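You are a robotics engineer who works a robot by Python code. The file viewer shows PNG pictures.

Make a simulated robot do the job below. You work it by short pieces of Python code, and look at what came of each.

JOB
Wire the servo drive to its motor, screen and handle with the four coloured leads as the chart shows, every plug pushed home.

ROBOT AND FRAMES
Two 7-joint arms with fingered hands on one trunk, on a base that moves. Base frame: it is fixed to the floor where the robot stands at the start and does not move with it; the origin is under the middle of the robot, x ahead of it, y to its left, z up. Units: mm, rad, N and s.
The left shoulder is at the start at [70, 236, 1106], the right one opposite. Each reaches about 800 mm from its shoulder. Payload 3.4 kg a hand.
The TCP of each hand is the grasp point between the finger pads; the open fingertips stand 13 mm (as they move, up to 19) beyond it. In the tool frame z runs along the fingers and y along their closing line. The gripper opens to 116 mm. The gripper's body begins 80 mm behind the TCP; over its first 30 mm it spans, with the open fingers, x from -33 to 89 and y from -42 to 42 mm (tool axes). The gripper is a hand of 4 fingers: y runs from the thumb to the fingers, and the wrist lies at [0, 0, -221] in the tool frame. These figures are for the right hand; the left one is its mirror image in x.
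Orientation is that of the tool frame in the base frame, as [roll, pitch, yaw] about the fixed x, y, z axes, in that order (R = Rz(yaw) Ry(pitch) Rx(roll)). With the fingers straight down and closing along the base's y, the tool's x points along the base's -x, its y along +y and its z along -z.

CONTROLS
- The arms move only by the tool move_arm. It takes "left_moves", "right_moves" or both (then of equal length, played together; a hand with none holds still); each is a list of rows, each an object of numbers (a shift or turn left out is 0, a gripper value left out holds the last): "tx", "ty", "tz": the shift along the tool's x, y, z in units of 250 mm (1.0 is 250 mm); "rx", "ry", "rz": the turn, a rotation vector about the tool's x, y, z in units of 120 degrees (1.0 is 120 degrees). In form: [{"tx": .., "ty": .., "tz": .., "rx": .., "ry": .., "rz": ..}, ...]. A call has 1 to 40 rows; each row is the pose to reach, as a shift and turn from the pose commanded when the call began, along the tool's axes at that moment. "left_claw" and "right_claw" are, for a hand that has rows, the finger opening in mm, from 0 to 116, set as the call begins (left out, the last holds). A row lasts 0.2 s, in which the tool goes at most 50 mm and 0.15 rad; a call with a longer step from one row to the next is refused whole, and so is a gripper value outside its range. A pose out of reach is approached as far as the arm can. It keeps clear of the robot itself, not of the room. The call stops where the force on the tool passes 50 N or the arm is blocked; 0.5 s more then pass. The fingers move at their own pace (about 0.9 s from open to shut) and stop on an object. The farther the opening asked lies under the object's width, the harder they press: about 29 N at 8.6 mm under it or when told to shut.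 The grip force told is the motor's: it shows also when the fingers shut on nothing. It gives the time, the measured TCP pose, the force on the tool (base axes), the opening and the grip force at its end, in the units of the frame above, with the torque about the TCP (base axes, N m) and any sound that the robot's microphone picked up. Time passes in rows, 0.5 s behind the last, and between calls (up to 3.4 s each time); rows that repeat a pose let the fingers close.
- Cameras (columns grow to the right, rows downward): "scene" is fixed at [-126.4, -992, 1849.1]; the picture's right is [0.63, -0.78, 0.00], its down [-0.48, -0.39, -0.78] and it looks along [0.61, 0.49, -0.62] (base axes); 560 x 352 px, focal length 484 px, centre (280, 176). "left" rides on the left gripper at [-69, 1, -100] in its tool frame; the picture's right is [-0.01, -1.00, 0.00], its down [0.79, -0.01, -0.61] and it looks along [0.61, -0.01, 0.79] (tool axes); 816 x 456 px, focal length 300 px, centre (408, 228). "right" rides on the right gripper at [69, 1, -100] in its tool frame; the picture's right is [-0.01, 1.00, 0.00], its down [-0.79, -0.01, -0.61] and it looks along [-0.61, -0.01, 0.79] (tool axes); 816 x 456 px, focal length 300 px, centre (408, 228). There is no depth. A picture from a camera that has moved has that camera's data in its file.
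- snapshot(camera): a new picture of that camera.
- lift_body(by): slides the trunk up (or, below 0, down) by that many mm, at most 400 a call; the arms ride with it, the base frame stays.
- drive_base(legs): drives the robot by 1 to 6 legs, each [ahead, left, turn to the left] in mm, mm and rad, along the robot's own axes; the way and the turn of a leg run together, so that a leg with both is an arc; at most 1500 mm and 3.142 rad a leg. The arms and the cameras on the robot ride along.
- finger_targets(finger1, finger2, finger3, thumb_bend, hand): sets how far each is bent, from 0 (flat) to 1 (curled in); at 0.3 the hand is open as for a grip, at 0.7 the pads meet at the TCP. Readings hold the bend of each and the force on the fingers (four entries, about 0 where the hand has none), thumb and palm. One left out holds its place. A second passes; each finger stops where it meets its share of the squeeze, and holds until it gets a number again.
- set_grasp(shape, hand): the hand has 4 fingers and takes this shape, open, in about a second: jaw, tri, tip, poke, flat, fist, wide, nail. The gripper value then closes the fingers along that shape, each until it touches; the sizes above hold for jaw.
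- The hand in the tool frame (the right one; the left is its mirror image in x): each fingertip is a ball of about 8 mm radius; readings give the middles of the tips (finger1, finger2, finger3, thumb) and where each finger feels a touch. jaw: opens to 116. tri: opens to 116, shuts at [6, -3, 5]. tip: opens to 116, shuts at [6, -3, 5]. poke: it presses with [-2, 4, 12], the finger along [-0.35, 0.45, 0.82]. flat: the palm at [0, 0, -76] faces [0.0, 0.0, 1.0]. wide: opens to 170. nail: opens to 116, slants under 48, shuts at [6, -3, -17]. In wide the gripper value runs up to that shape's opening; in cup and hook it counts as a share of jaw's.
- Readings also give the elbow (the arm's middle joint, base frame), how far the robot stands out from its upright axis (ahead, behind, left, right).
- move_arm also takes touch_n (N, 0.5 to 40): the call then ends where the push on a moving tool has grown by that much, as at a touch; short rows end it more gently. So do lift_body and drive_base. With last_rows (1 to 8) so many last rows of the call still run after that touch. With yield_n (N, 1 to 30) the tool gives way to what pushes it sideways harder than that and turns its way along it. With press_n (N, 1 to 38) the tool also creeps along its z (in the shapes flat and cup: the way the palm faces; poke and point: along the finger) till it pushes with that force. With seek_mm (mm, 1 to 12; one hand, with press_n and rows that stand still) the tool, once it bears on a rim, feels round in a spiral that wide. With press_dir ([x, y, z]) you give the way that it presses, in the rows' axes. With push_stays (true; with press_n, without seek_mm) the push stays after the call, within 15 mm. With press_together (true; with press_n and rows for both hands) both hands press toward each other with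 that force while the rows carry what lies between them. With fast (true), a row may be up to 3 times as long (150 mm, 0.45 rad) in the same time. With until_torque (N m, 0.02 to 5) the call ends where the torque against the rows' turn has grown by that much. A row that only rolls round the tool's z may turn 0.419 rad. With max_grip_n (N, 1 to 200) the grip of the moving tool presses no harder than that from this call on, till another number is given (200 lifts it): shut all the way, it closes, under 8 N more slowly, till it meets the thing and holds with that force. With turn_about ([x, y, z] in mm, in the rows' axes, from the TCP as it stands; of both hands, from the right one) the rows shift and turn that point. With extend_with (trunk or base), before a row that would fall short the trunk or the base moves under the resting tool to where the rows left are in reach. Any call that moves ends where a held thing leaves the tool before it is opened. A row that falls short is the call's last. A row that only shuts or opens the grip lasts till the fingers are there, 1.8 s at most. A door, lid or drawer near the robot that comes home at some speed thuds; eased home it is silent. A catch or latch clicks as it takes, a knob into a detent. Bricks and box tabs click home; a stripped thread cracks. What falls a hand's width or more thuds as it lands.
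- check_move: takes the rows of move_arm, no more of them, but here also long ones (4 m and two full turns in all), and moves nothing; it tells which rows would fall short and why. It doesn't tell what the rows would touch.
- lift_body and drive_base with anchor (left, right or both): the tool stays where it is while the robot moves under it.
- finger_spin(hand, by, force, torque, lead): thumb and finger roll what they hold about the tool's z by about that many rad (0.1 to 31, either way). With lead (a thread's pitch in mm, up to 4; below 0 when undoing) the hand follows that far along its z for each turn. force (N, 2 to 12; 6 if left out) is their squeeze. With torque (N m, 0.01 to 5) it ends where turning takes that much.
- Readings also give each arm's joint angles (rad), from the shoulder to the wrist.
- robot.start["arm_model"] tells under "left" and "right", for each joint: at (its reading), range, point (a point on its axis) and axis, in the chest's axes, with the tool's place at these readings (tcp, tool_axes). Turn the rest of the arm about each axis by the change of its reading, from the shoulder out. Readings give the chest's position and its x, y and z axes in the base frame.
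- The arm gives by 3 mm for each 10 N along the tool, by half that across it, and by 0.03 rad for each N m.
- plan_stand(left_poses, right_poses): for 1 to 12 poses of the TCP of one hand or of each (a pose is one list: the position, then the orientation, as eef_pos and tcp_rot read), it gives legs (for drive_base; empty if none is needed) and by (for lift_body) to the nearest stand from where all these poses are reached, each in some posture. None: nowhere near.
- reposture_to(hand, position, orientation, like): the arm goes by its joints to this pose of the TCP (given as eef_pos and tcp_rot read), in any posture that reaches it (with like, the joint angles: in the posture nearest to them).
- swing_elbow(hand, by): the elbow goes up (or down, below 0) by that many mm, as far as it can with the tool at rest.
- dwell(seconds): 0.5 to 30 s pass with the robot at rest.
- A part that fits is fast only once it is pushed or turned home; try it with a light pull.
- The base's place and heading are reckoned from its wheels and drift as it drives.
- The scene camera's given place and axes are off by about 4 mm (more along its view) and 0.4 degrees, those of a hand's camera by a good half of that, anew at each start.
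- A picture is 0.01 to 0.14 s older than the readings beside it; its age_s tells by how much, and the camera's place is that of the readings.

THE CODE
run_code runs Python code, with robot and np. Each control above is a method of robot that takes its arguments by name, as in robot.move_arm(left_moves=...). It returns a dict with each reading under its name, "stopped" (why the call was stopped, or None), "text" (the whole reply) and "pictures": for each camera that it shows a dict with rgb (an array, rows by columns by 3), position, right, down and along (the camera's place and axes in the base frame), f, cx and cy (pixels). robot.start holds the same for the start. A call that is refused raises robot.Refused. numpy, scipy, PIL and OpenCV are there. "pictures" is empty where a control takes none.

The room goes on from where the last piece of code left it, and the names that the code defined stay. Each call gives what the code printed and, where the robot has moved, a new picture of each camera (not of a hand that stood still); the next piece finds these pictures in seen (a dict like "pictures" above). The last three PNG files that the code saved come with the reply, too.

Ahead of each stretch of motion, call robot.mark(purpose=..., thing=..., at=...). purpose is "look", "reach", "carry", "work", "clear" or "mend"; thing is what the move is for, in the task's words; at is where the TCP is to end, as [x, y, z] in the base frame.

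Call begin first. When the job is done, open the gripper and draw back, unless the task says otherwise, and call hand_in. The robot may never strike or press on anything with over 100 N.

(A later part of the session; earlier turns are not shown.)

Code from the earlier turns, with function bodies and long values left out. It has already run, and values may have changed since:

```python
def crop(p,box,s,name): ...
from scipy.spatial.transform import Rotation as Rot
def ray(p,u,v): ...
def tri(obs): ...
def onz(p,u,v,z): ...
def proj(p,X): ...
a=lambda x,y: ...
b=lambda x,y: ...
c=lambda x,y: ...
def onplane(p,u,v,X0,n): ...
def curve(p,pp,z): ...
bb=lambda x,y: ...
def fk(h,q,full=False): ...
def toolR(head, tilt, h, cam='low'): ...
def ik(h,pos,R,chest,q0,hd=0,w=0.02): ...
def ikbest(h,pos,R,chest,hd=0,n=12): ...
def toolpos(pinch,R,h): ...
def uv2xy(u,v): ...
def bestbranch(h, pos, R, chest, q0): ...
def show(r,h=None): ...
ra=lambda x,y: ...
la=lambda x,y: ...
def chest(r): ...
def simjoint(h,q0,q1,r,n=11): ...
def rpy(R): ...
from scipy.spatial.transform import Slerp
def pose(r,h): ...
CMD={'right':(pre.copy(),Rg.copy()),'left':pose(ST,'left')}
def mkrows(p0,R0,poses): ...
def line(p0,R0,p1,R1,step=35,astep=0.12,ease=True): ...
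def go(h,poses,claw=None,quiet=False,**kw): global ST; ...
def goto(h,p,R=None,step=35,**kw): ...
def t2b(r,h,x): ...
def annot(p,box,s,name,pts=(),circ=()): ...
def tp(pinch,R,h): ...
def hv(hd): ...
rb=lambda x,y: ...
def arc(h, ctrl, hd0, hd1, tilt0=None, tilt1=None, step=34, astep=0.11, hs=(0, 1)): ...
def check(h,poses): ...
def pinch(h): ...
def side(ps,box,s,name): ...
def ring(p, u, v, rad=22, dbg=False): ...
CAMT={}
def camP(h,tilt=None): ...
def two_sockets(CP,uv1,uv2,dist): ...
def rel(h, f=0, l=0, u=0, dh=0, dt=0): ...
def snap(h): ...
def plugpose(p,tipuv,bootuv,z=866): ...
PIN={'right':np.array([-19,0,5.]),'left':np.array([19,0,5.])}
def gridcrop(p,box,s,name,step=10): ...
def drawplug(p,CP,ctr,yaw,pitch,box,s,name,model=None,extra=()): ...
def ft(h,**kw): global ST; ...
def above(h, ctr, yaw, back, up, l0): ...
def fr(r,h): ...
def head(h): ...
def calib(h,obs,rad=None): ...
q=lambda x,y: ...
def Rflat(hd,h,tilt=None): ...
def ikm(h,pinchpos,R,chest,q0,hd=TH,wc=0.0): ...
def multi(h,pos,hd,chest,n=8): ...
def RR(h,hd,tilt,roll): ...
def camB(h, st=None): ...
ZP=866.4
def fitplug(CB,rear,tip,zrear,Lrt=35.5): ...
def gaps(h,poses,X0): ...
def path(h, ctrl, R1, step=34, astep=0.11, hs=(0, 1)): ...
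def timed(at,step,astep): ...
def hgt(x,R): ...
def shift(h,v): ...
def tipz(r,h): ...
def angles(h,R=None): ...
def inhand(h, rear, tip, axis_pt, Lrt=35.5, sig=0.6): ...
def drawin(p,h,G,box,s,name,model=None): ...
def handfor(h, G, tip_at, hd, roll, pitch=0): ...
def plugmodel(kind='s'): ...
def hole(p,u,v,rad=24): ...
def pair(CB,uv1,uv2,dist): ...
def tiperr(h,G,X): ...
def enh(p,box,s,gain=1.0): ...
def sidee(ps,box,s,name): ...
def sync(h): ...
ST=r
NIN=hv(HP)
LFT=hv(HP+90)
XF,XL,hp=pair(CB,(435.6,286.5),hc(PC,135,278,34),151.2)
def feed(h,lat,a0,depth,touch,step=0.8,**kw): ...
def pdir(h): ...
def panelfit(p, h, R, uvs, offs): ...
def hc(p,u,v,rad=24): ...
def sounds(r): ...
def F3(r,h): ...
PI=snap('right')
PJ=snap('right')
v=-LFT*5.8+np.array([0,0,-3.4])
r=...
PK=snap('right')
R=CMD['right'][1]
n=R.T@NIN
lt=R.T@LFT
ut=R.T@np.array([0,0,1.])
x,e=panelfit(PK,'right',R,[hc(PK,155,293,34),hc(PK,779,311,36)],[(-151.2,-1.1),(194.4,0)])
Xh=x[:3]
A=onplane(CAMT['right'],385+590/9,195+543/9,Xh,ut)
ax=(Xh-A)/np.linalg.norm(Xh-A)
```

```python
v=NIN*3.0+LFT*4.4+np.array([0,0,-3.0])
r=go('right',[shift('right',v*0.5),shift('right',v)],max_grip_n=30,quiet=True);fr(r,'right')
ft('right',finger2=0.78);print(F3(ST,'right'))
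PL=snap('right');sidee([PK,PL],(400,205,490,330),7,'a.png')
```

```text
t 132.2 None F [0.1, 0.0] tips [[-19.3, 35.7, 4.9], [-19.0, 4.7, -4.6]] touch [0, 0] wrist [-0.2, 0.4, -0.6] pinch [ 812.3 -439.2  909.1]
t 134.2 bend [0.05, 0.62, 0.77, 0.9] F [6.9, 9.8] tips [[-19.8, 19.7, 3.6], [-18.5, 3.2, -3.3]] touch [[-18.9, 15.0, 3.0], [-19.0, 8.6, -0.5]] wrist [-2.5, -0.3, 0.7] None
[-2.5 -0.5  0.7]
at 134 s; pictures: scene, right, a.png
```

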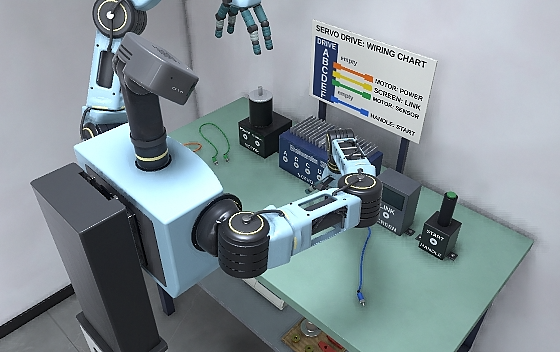

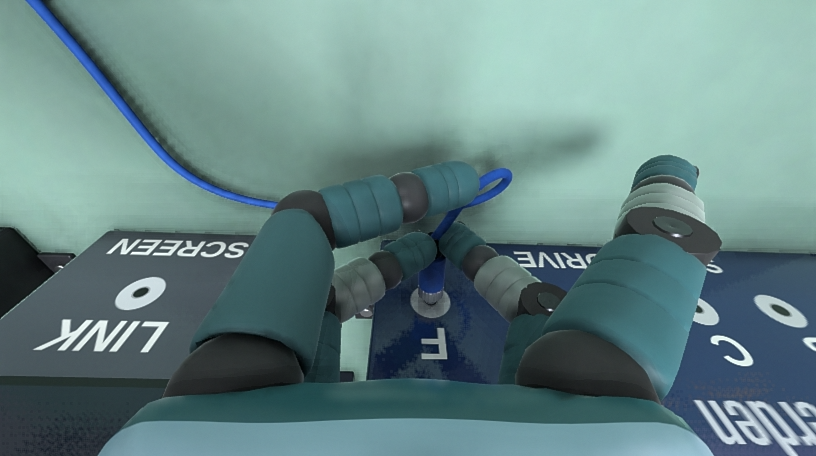

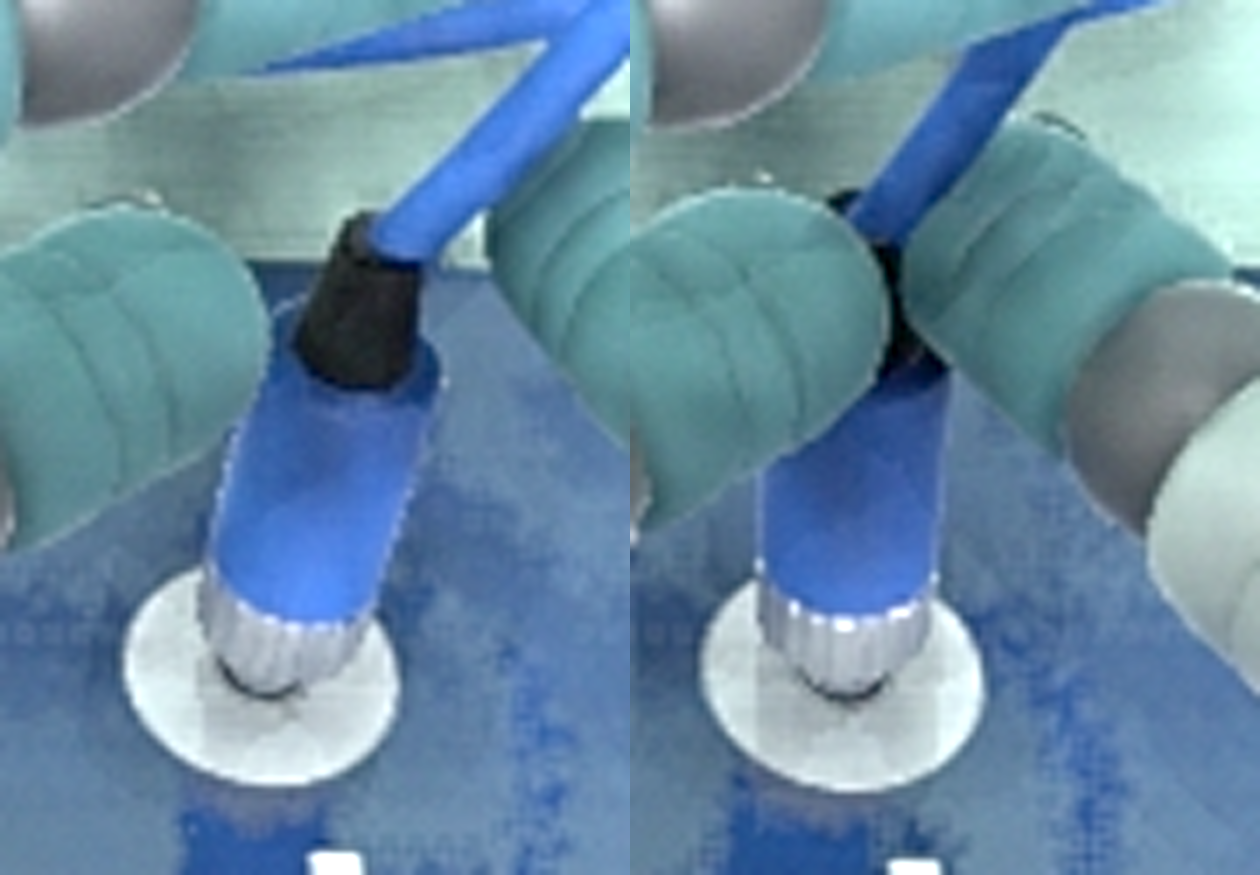

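```python
R=CMD['right'][1];n=R.T@NIN;lt=R.T@LFT;ut=R.T@np.array([0,0,1.]);print(angles('right'))
x,e=panelfit(PL,'right',R,[hc(PL,141,292,34),(400+(843-630)/7,205+672/7),hc(PL,781,311,36)],[(-151.2,-1.1),(0,0),(194.4,0)]);Xh=x[:3];print(x.round(3),e)
B=np.array([-19,11.7,1.0]);d=B-Xh;print('boot from panel',-d@n,'left',d@lt,'up',d@ut)
drawin(PL,'right',dict(rear=Xh-n*35,ax=n),(400,225,480,325),8,'a.png')
```

```text
(np.float64(-1.3563637423466144), np.float64(1.7761751306721618), np.float64(-0.14847673662463973))
[-5.9490e+01  1.1167e+01  2.6510e+00 -4.0000e-03 -2.0000e-03] 0.1724724089529559
boot from panel 40.4899278661646 left -1.6888699479168365 up 0.39396805053603645
at 134 s; pictures: a.png
```

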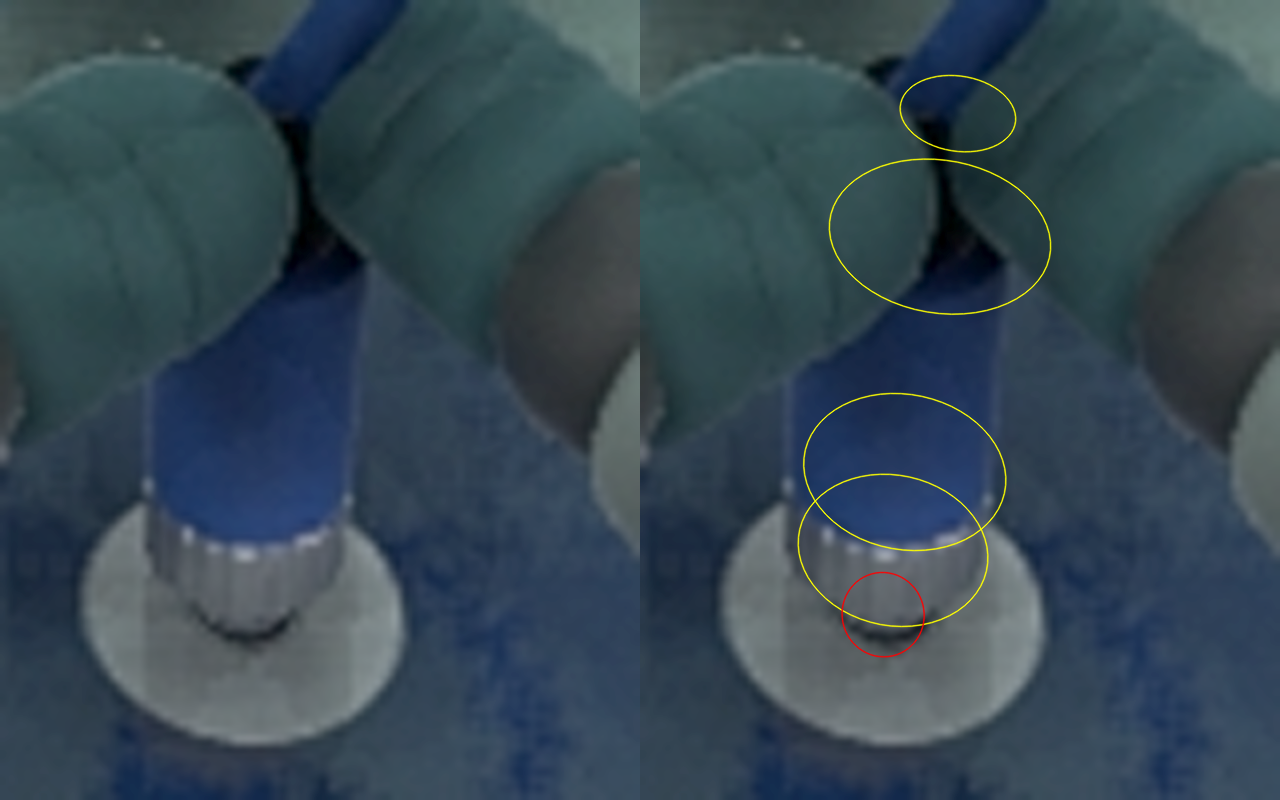

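```python
r=go('right',[shift('right',LFT*2.1*min(1,(i+1)/2)+NIN*f) for i,f in enumerate((0.3,0.8,1.6,2.4,3.2,4,4))],quiet=True);fr(r,'right');print(F3(r,'right'),sounds(r))
PM=snap('right');sidee([PL,PM],(400,215,480,330),8,'a.png')
```

```text
t 135.7 None F [6.6, 10.3] tips [[-19.8, 19.7, 3.6], [-18.5, 3.2, -3.3]] touch [[-19.6, 14.1, 2.7], [-20.6, 8.7, 0.8]] wrist [-9.4, 0.4, 0.5] pinch [ 816.1 -436.8  907.1]
[-9.4 -0.3  0.5] []
at 136 s; pictures: scene, a.png
```

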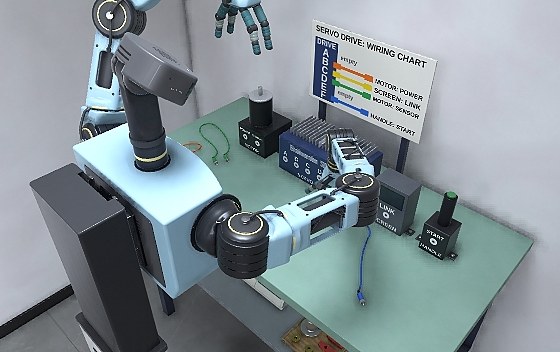

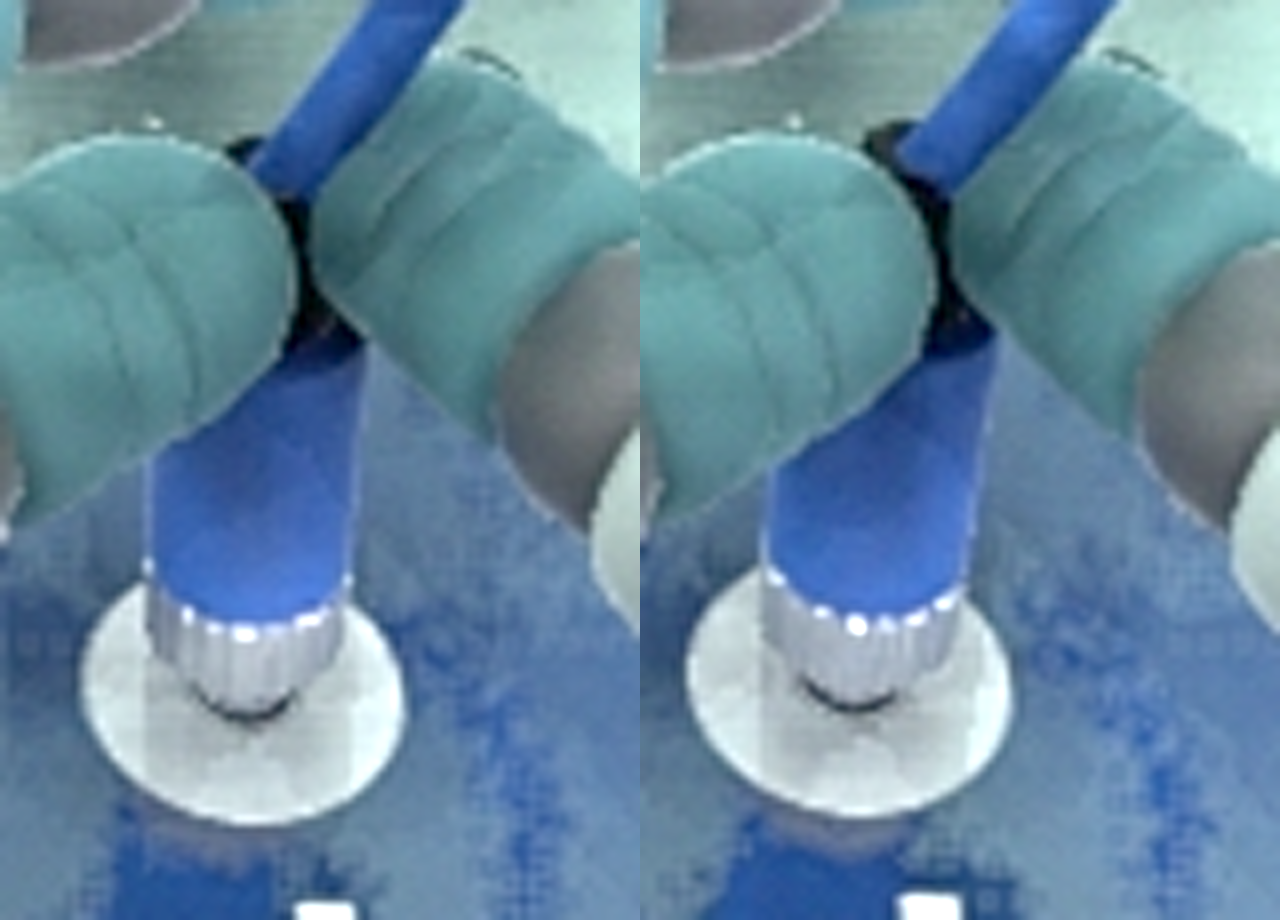

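```python
Ps_=[PM]
for k in range(2):
    r=go('right',[shift('right',NIN*f) for f in (1,2,2)],quiet=True);fr(r,'right');print(F3(r,'right'),sounds(r));Ps_.append(snap('right'))
    if r['stopped'] or F3(r,'right')[0]<-19: break
sidee(Ps_,(400,215,470,330),7,'a.png')
```

```text
t 136.4 None F [7.4, 11.2] tips [[-19.8, 19.7, 3.6], [-18.5, 3.2, -3.3]] touch [[-18.6, 14.8, 3.5], [-20.2, 8.5, 1.0]] wrist [-11.8, 0.3, 0.4] pinch [ 815.6 -435.9  908.8]
[-11.8  -0.6   0.4] []
t 137.7 None F [7.8, 11.0] tips [[-19.8, 19.7, 3.6], [-18.5, 3.2, -3.3]] touch [[-18.8, 15.1, 2.6], [-19.6, 8.1, 1.2]] wrist [-9.6, -0.2, 0.5] pinch [ 820.  -438.1  907.9]
[-9.6 -1.   0.5] ['heard: snap']
at 138 s; pictures: scene, right, a.png
```

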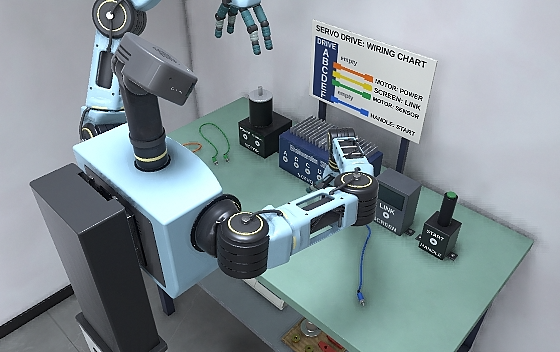

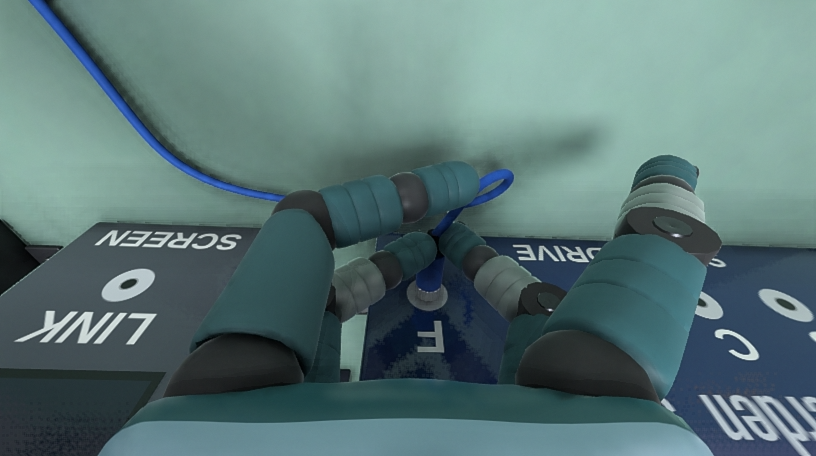

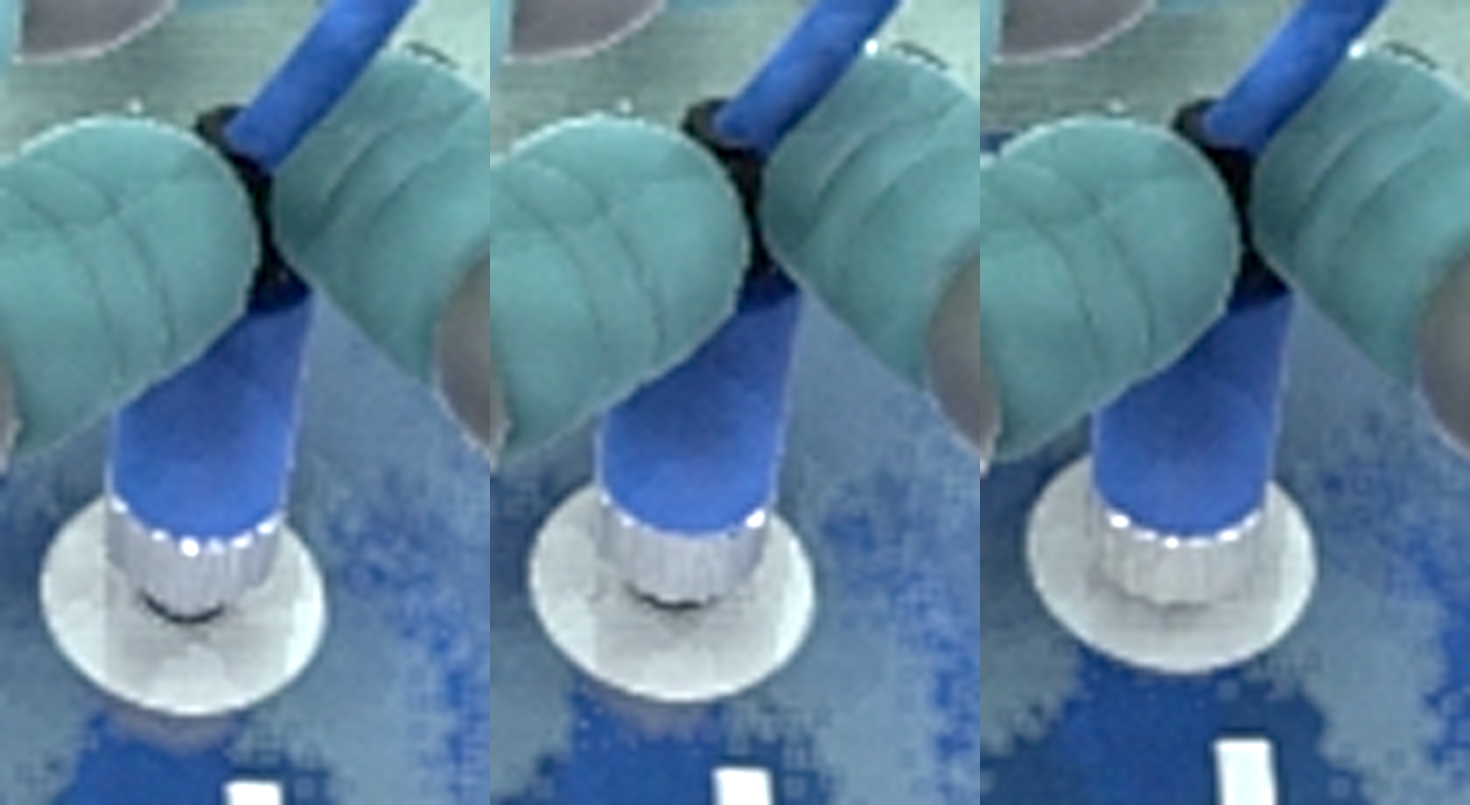

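```python
Ps_=[Ps_[-1]]
for k in range(3):
    r=go('right',[shift('right',NIN*f) for f in (1,2,2)],quiet=True);fr(r,'right');print(F3(r,'right'),sounds(r));Ps_.append(snap('right'))
    if r['stopped'] or F3(r,'right')[0]<-16: break
sidee(Ps_,(400,215,460,330),6,'a.png')
R=CMD['right'][1];n=R.T@NIN
for p_ in Ps_:
    x,e=panelfit(p_,'right',R,[hc(p_,127,283,36),hc(p_,786,302,30)],[(-151.2,-1.1),(194.4,0)]);print(x[:3].round(1))
```

```text
t 138.4 None F [7.9, 13.1] tips [[-19.8, 19.7, 3.6], [-18.5, 3.2, -3.3]] touch [[-19.3, 14.5, 3.3], [-20.1, 6.2, 1.4]] wrist [-13.0, -1.1, 2.8] pinch [ 820.5 -437.6  908.4]
[-12.9  -2.1   2.8] []
t 139.1 None F [7.9, 17.9] tips [[-19.8, 19.7, 3.6], [-18.5, 3.2, -3.3]] touch [[-18.2, 14.8, 2.8], [-21.0, 7.2, 1.8]] wrist [-19.0, -0.3, 1.2] pinch [ 821.1 -437.1  908.3]
[-18.9  -1.8   1.2] []
[-53.1   8.6   2.2]
[-52.6   8.1   2.7]
[-52.4   8.2   2.6]
at 139 s; pictures: scene, a.png
```

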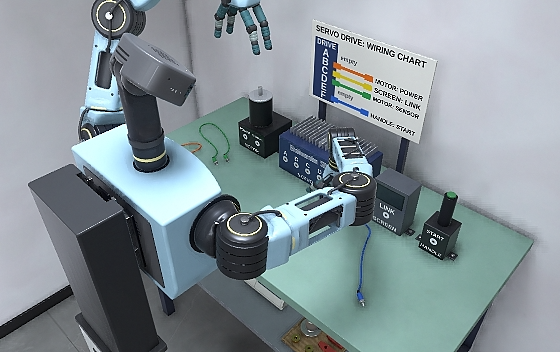

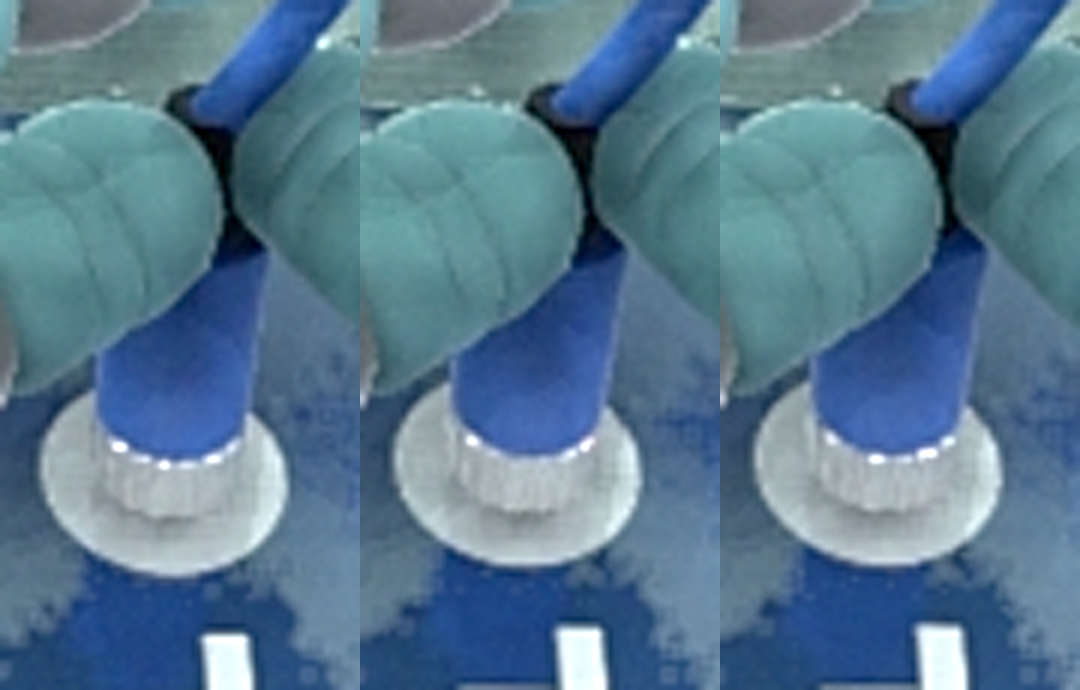

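```python
r=go('right',[shift('right',-NIN*f-LFT*0.5) for f in (2.5,5,6.8,6.8,6.8)],quiet=True);fr(r,'right');print(F3(r,'right'),sounds(r))
PN=snap('right');x,e=panelfit(PN,'right',R,[hc(PN,127,283,36),hc(PN,786,302,30)],[(-151.2,-1.1),(194.4,0)]);print(x[:3].round(1))
sidee([Ps_[-1],PN],(400,215,460,330),7,'a.png')
```

```text
t 140.2 None F [7.1, 10.2] tips [[-19.8, 19.7, 3.6], [-18.5, 3.2, -3.3]] touch [[-19.0, 14.2, 4.2], [-20.0, 7.9, 1.0]] wrist [-5.2, -0.5, 1.2] pinch [ 819.1 -436.9  908.2]
[-5.1 -0.9  1.2] []
[-53.2   7.9   2.7]
at 140 s; pictures: scene, a.png
```

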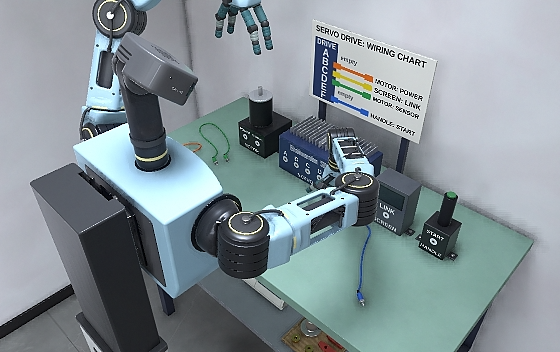

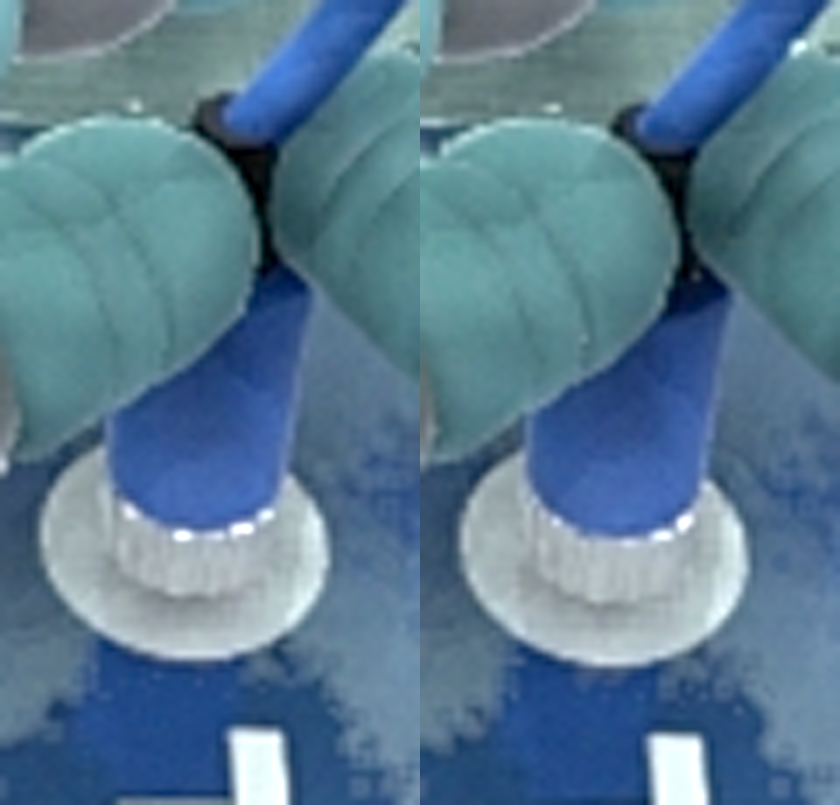

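```python
r=go('right',[shift('right',-NIN*f) for f in (2.2,4.2,4.2,4.2)],quiet=True);fr(r,'right');print(F3(r,'right'),sounds(r))
PO=snap('right')
ft('right',finger2=0.5)
PP=snap('right');sidee([PN,PO,PP],(400,215,460,330),7,'a.png')
```

```text
t 141.1 None F [6.8, 7.6] tips [[-19.0, 19.2, 3.8], [-18.5, 3.2, -3.3]] touch [[-19.5, 14.1, 3.1], [-19.5, 7.6, 0.7]] wrist [3.9, 0.2, 0.7] pinch [ 818.7 -436.2  908.2]
[3.9 0.5 0.7] []
t 142.2 bend [0.05, 0.5, 0.77, 0.9] F [0.0, 0.5] tips [[-18.1, 36.8, 4.0], [-18.6, 3.0, -2.8]] touch [None, [-20.2, 9.4, 1.5]] wrist [-0.4, -0.5, 0.4] None
at 142 s; pictures: scene, right, a.png
```

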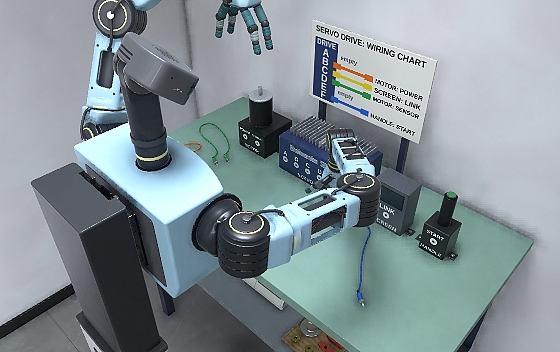

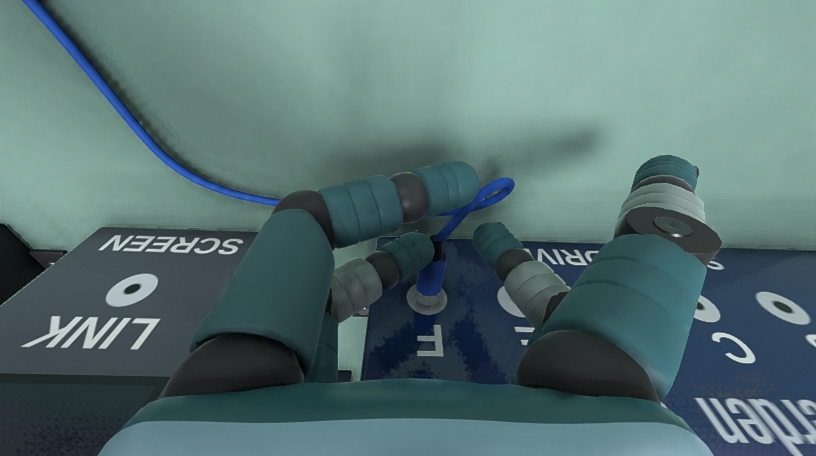

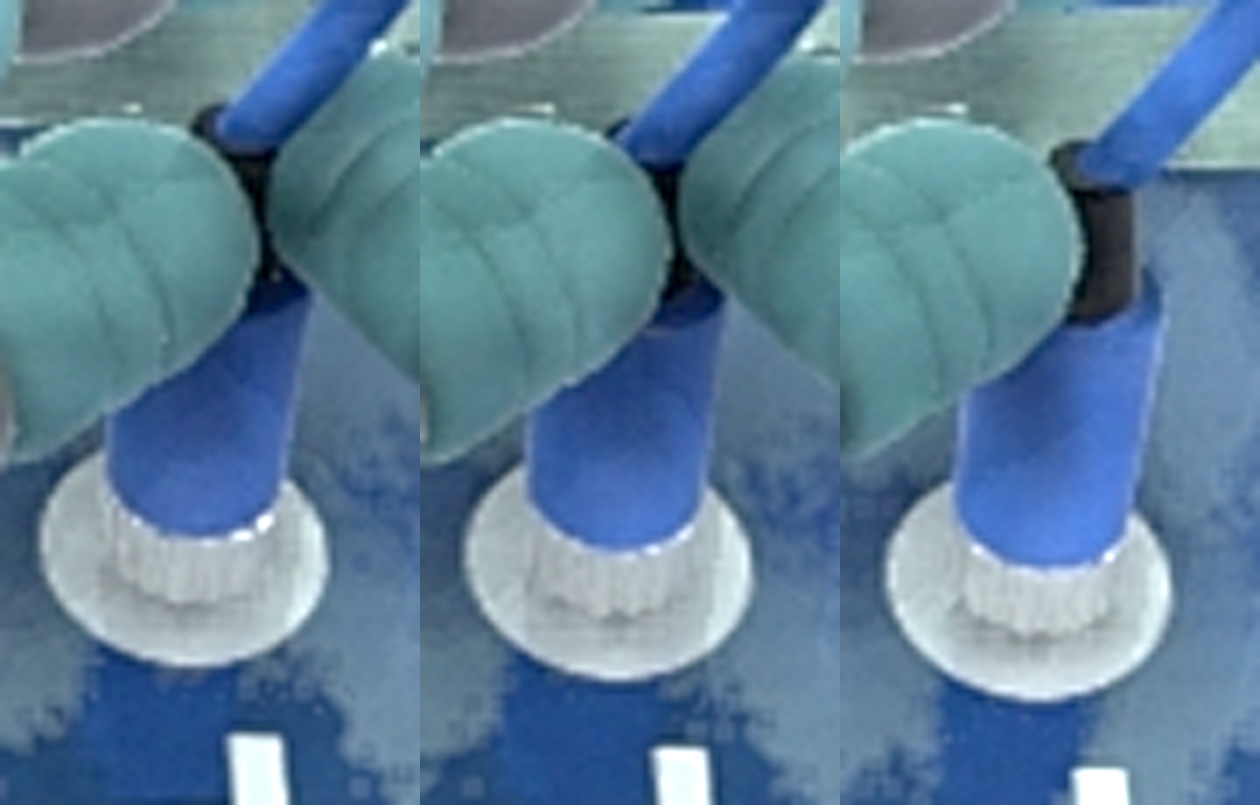

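```python
L2=snap('left');S2=snap('scene')
crop(L2,(600,10,670,90),11,'a.png');crop(S2,(335,225,395,320),9,'b.png')
```

```text
at 142 s; pictures: a.png, b.png
```

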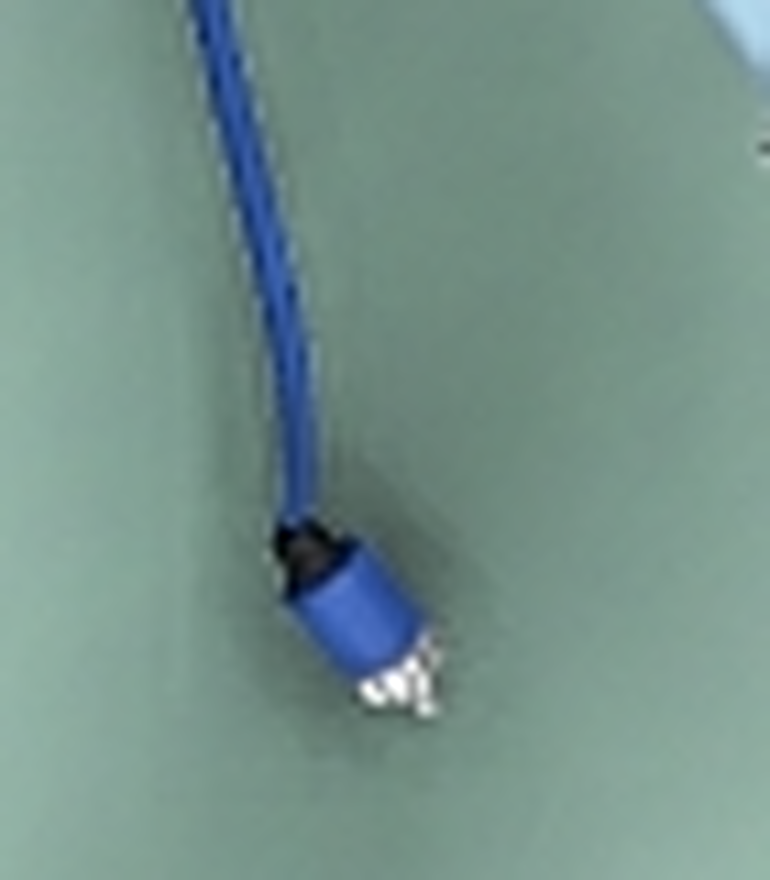

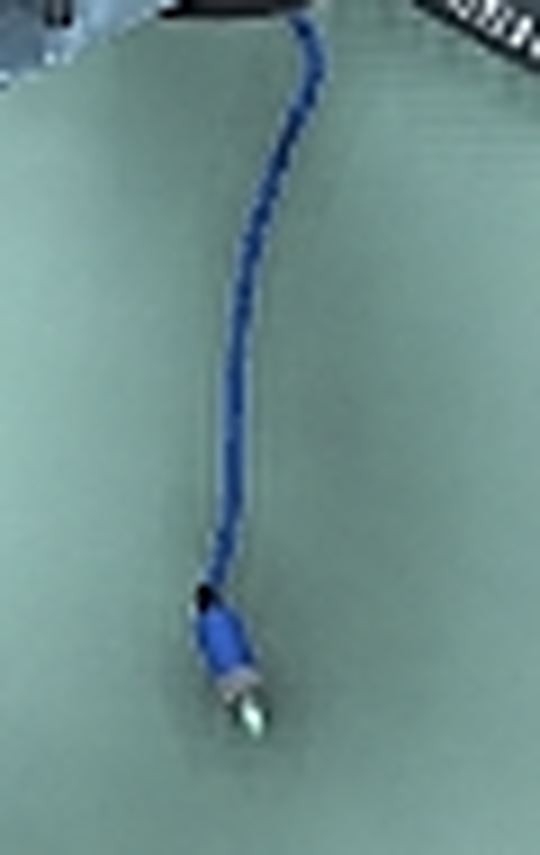

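```python
A_=onz(L2,600+322/11,10+570/11,ZP);T_=onz(L2,600+428/11,10+708/11,ZP);print(A_,T_,np.degrees(np.arctan2(*(T_-A_)[[1,0]])),np.linalg.norm(T_-A_))
print(onz(S2,335+212/9,225+615/9,ZP),onz(S2,335+255/9,225+728/9,ZP))
yaw=np.degrees(np.arctan2(*(T_-A_)[[1,0]]))
NEST={'right':np.array([-19,13.4,2.3])}   # where the boot's axis sits before closing: 11.6 mm from the curled tip
ROLL=27;PT=1.5
PIN['right']=NEST['right']
Rg=RR('right',yaw,PT,ROLL);pn=A_-hv(yaw)*5.7
def turnpath(h,ctrl,hd1,tilt1,roll1,step=34,astep=0.12,hs=(0,1),hd0=None):
    a0=angles(h);hd0=a0[0] if hd0 is None else hd0;C=np.array([pinch(h)]+list(ctrl),float)
    def at(s):
        Q=C.copy()
        while len(Q)>1: Q=Q[:-1]*(1-s)+Q[1:]*s
        w=np.clip((s-hs[0])/(hs[1]-hs[0]),0,1);R=RR(h,hd0+(hd1-hd0)*w,a0[1]+(tilt1-a0[1])*w,a0[2]+(roll1-a0[2])*w)
        return Q[0]-R@PIN[h],R
    return timed(at,step,astep)
p0=pinch('right')
poses=turnpath('right',[p0+[0,0,70]-LFT*8,p0-NIN*120+[0,-60,110],pn+[0,0,90],pn+[0,0,32]],yaw,PT,ROLL,hs=(0.12,0.92))
print(np.round([p+R@PIN['right'] for p,R in poses[:8]]-p0,0).tolist())
FS=XF.copy();print(gaps('right',poses,FS))
r=check('right',poses)
```

```text
[ 587.37923601 -664.67569832  866.4       ] [ 563.59027033 -690.98410334  866.4       ] -132.12097211116583 35.46895914536875
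[ 596.31519246 -661.55483406  866.4       ] [ 571.11794489 -690.71938149  866.4       ]
[[-3.0, -3.0, 17.0], [-10.0, -8.0, 32.0], [-15.0, -11.0, 38.0], [-21.0, -14.0, 43.0], [-28.0, -19.0, 49.0], [-36.0, -25.0, 54.0], [-46.0, -31.0, 59.0], [-56.0, -39.0, 63.0]]
[21, 28, 33, 38, 41, 45, 51, 58, 66, 75, 85, 93, 98, 103, 109, 116, 122, 128, 135, 140, 146, 151, 155, 159, 162, 165]
26 every row is in reach
right fingertips at the last pose, as now bent (base frame): [[661.0, -675.0, 941.0], [605.0, -677.0, 908.0], [580.0, -654.0, 899.0], [612.0, -631.0, 912.0]]
at 142 s; pictures: scene
```

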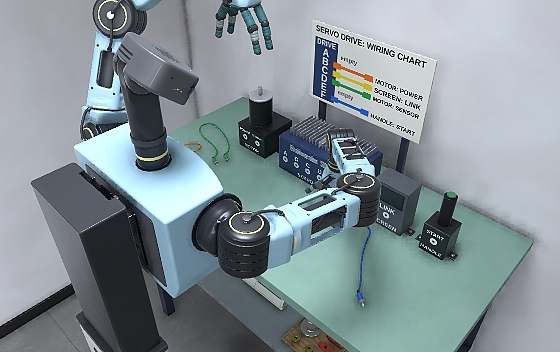

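```python
robot.mark(purpose='reach',thing='blue lead, second plug',at=(pn-Rg@PIN['right']).tolist())
r=go('right',[shift('right',-LFT*2+[0,0,5])]+poses)
```

```text
t 148.1 stopped: None
right {'eef_pos': [592.2, -640.8, 893.5], 'tcp_rot': [2.672, 0.027, 0.824], 'wrist_force': [0.2, 0.0, 0.3], 'moment': [-0.01, -0.01, 0.03], 'opening': 57.4, 'finger_force': 0.0, 'bend': [0.05, 0.5, 0.77, 0.9], 'finger forces': [0.0, 0.0, 0.0, 0.1, 0.1, 0.0], 'fingertips': [[18.9, 87.1, -7.5], [-18.9, 37.2, 4.5], [-19.0, 4.5, -3.1], [19.1, 16.2, -12.4]], 'joint angles': [1.347, 1.208, -1.88, 2.405, 0.688, -1.499, 1.995], 'elbow': [384.8, -823.6, 1186.5]}
{"right joints allow a turn about the tool's z of": [1.047, -5.236], 'robot x, y, heading': [247.4, -327.4, -0.097], 'chest position': [247.1, -327.2, 1223.5]}
err [-2.3 -3.  -0.4] [-0.09  0.22  0.01]
at 148 s; pictures: scene, right
```

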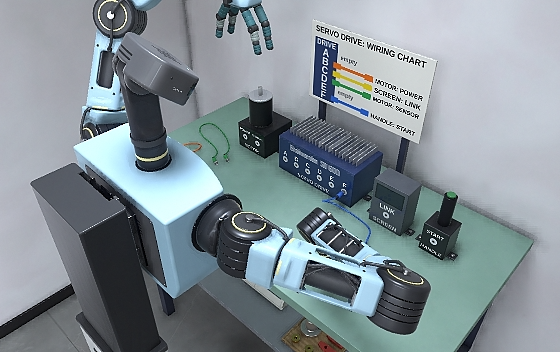

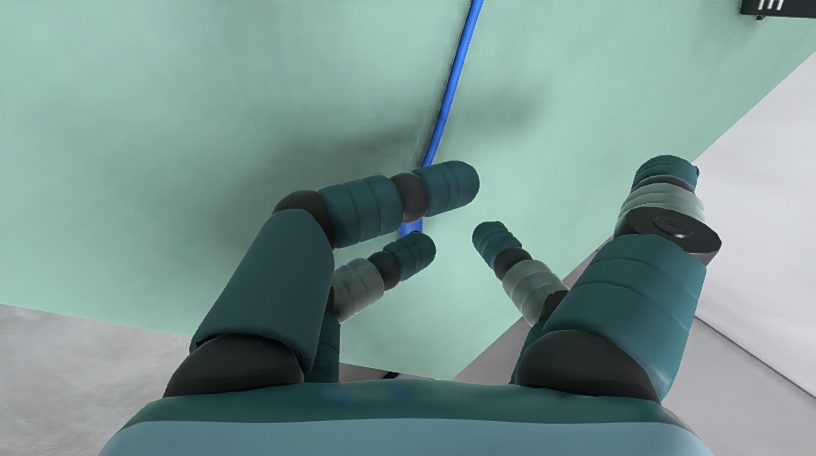

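```python
PQ=snap('right');CB=camB('right')
drawplug(PQ,CB,A_+hv(yaw)*10.7,yaw,0,(375,155,455,275),7,'a.png')
```

```text
at 148 s; pictures: a.png
```

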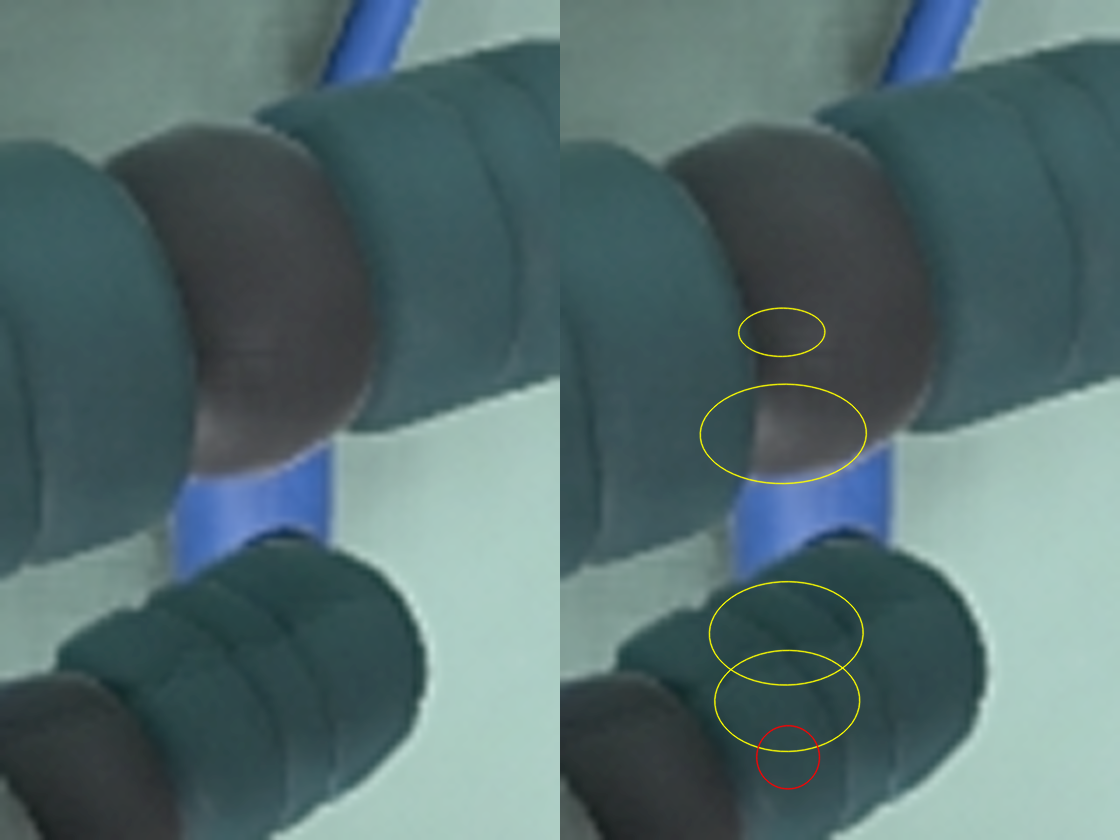

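```python
A_=A_+hv(yaw+90)*2.2;pn=A_-hv(yaw)*5.7
tgt=pn+[0,0,15]-hv(yaw+90)*9
r=goto('right',tgt-Rg@PIN['right'],Rg,step=12,quiet=True);fr(r,'right')
PR=snap('right');CB=camB('right')
drawplug(PR,CB,A_+hv(yaw)*10.7,yaw,0,(405,195,485,305),8,'a.png')
```

```text
t 149.0 None F [0.0, 0.0] tips [[-18.9, 37.2, 4.5], [-19.0, 4.5, -3.1]] touch [0, 0] wrist [0.2, -0.8, -1.3] pinch [ 583.6 -657.4  881.1]
at 149 s; pictures: scene, right, a.png
```

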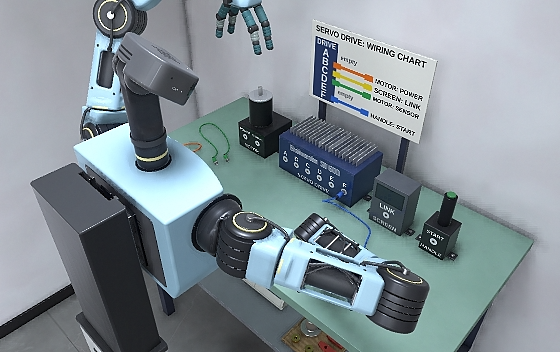

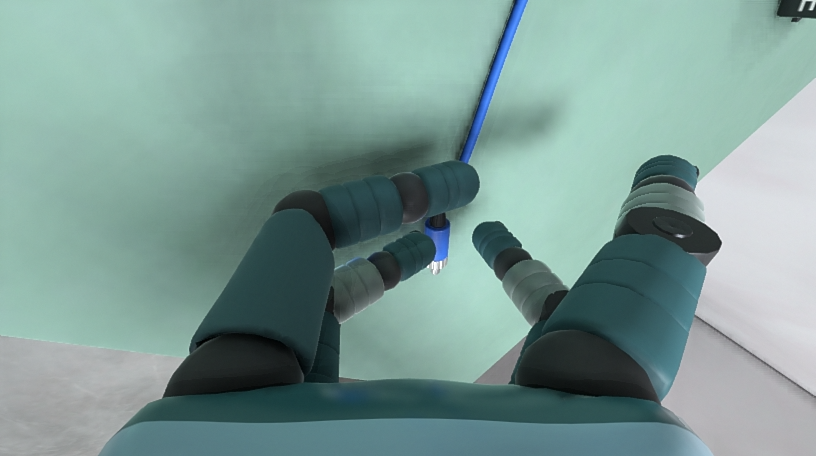

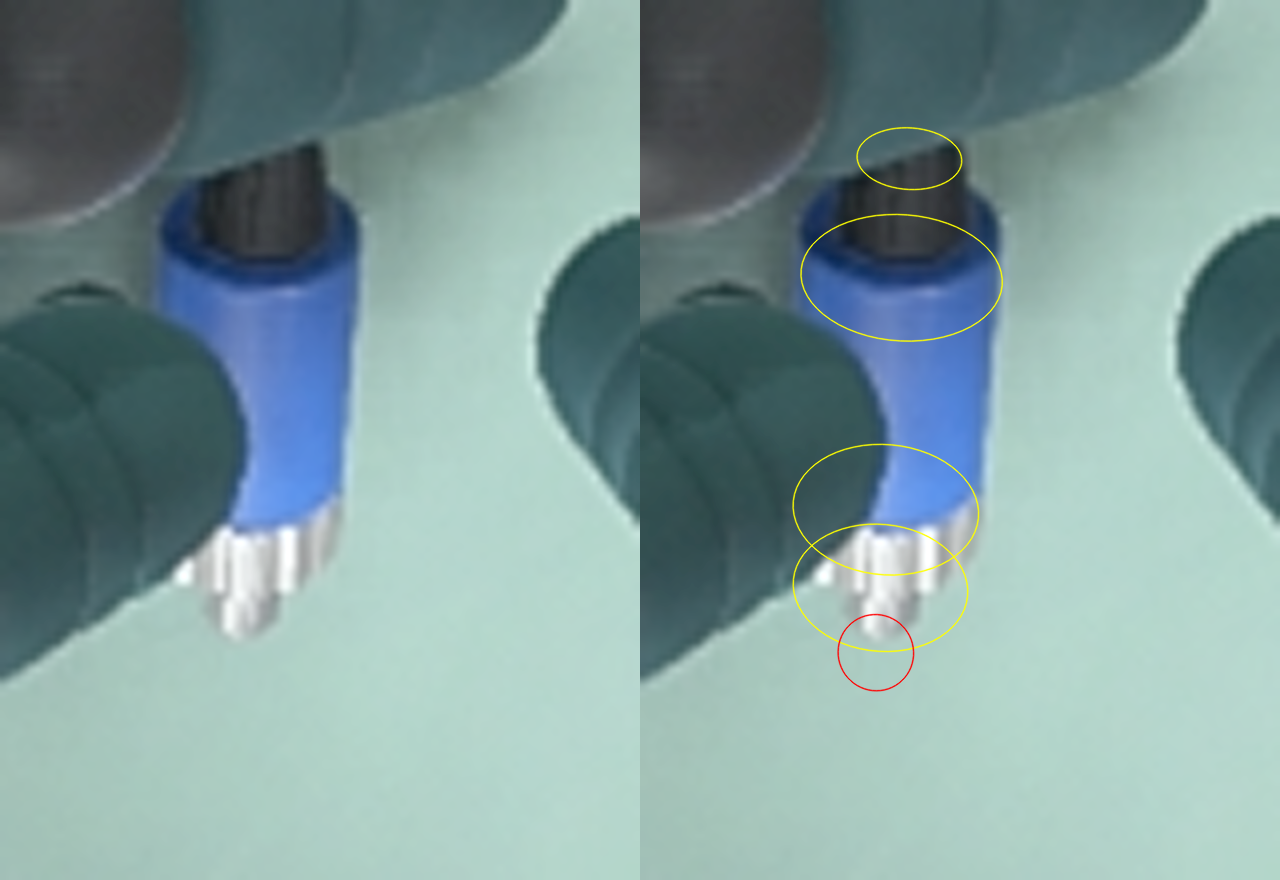

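```python
def ontable(CB,rear,tip,z=None):
    A=onz(CB,*rear,z or ZP);T=onz(CB,*tip,z or ZP);y=np.degrees(np.arctan2(*(T-A)[[1,0]]));print('rear',A.round(1),'yaw %.1f len %.1f'%(y,np.linalg.norm(T-A)));return A,y
A_,yaw=ontable(CB,(405+260/8,195+232/8),(405+242/8,195+602/8))
def setdown(h,A,yaw,B3,roll,side=1,lat=11.8,back=5.7,tilt=1.5,touch=2.0,zt=860):
    # side=+1: the curled finger is on the plug's right
    R1=RR(h,yaw,tilt,roll*side);tgt=A-hv(yaw)*back-hv(yaw+90)*lat*side;tgt[2]=zt+8
    p,R0=CMD[h];b=p+R0@B3;mid=tgt+[0,0,3]-hv(yaw+90)*0.8*side
    sl=Slerp([0,1],Rot.from_matrix([R0,R1]));n=max(2,int(np.ceil(np.linalg.norm(mid-b)/4.5)),int(np.ceil(np.linalg.norm(Rot.from_matrix(R0.T@R1).as_rotvec())/0.04)));poses=[]
    for i in range(1,n+1):
        s=i/n;R=sl(s).as_matrix();poses.append((b+(mid-b)*s-R@B3,R))
    poses+=[(tgt+[0,0,d]-R1@B3,R1) for d in (2,1.2,0.4,-0.4,-1.2,-2,-2.8,-3.6,-4.4)]
    r=go(h,poses,touch_n=touch,quiet=True);fr(r,h);print(r[h+'_finger forces'],tipz(r,h));return r
B3=np.array([-19,4.3,-3.1])
r=setdown('right',A_,yaw,B3,24.5)
PS=snap('right');sidee([PR,PS],(405,205,485,315),8,'a.png')
```

```text
rear [ 591.2 -663.3  866.4] yaw -131.2 len 33.9
t 151.7 stopped in row 11 (right hand): the force on the tool changed by as much as was asked; the commanded pose now lies on the row's line, as far along as the tool got F [0.1, 0.7] tips [[-18.9, 37.2, 4.5], [-19.4, 4.7, -3.9]] touch [None, [-17.9, 1.3, 2.6]] wrist [0.1, -0.1, 1.1] pinch [ 591.7 -659.1  865.2]
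[0.0, 0.1, 0.7, 0.0, 0.0, 0.0] [np.float64(13.1), np.float64(7.2)]
at 152 s; pictures: scene, right, a.png
```

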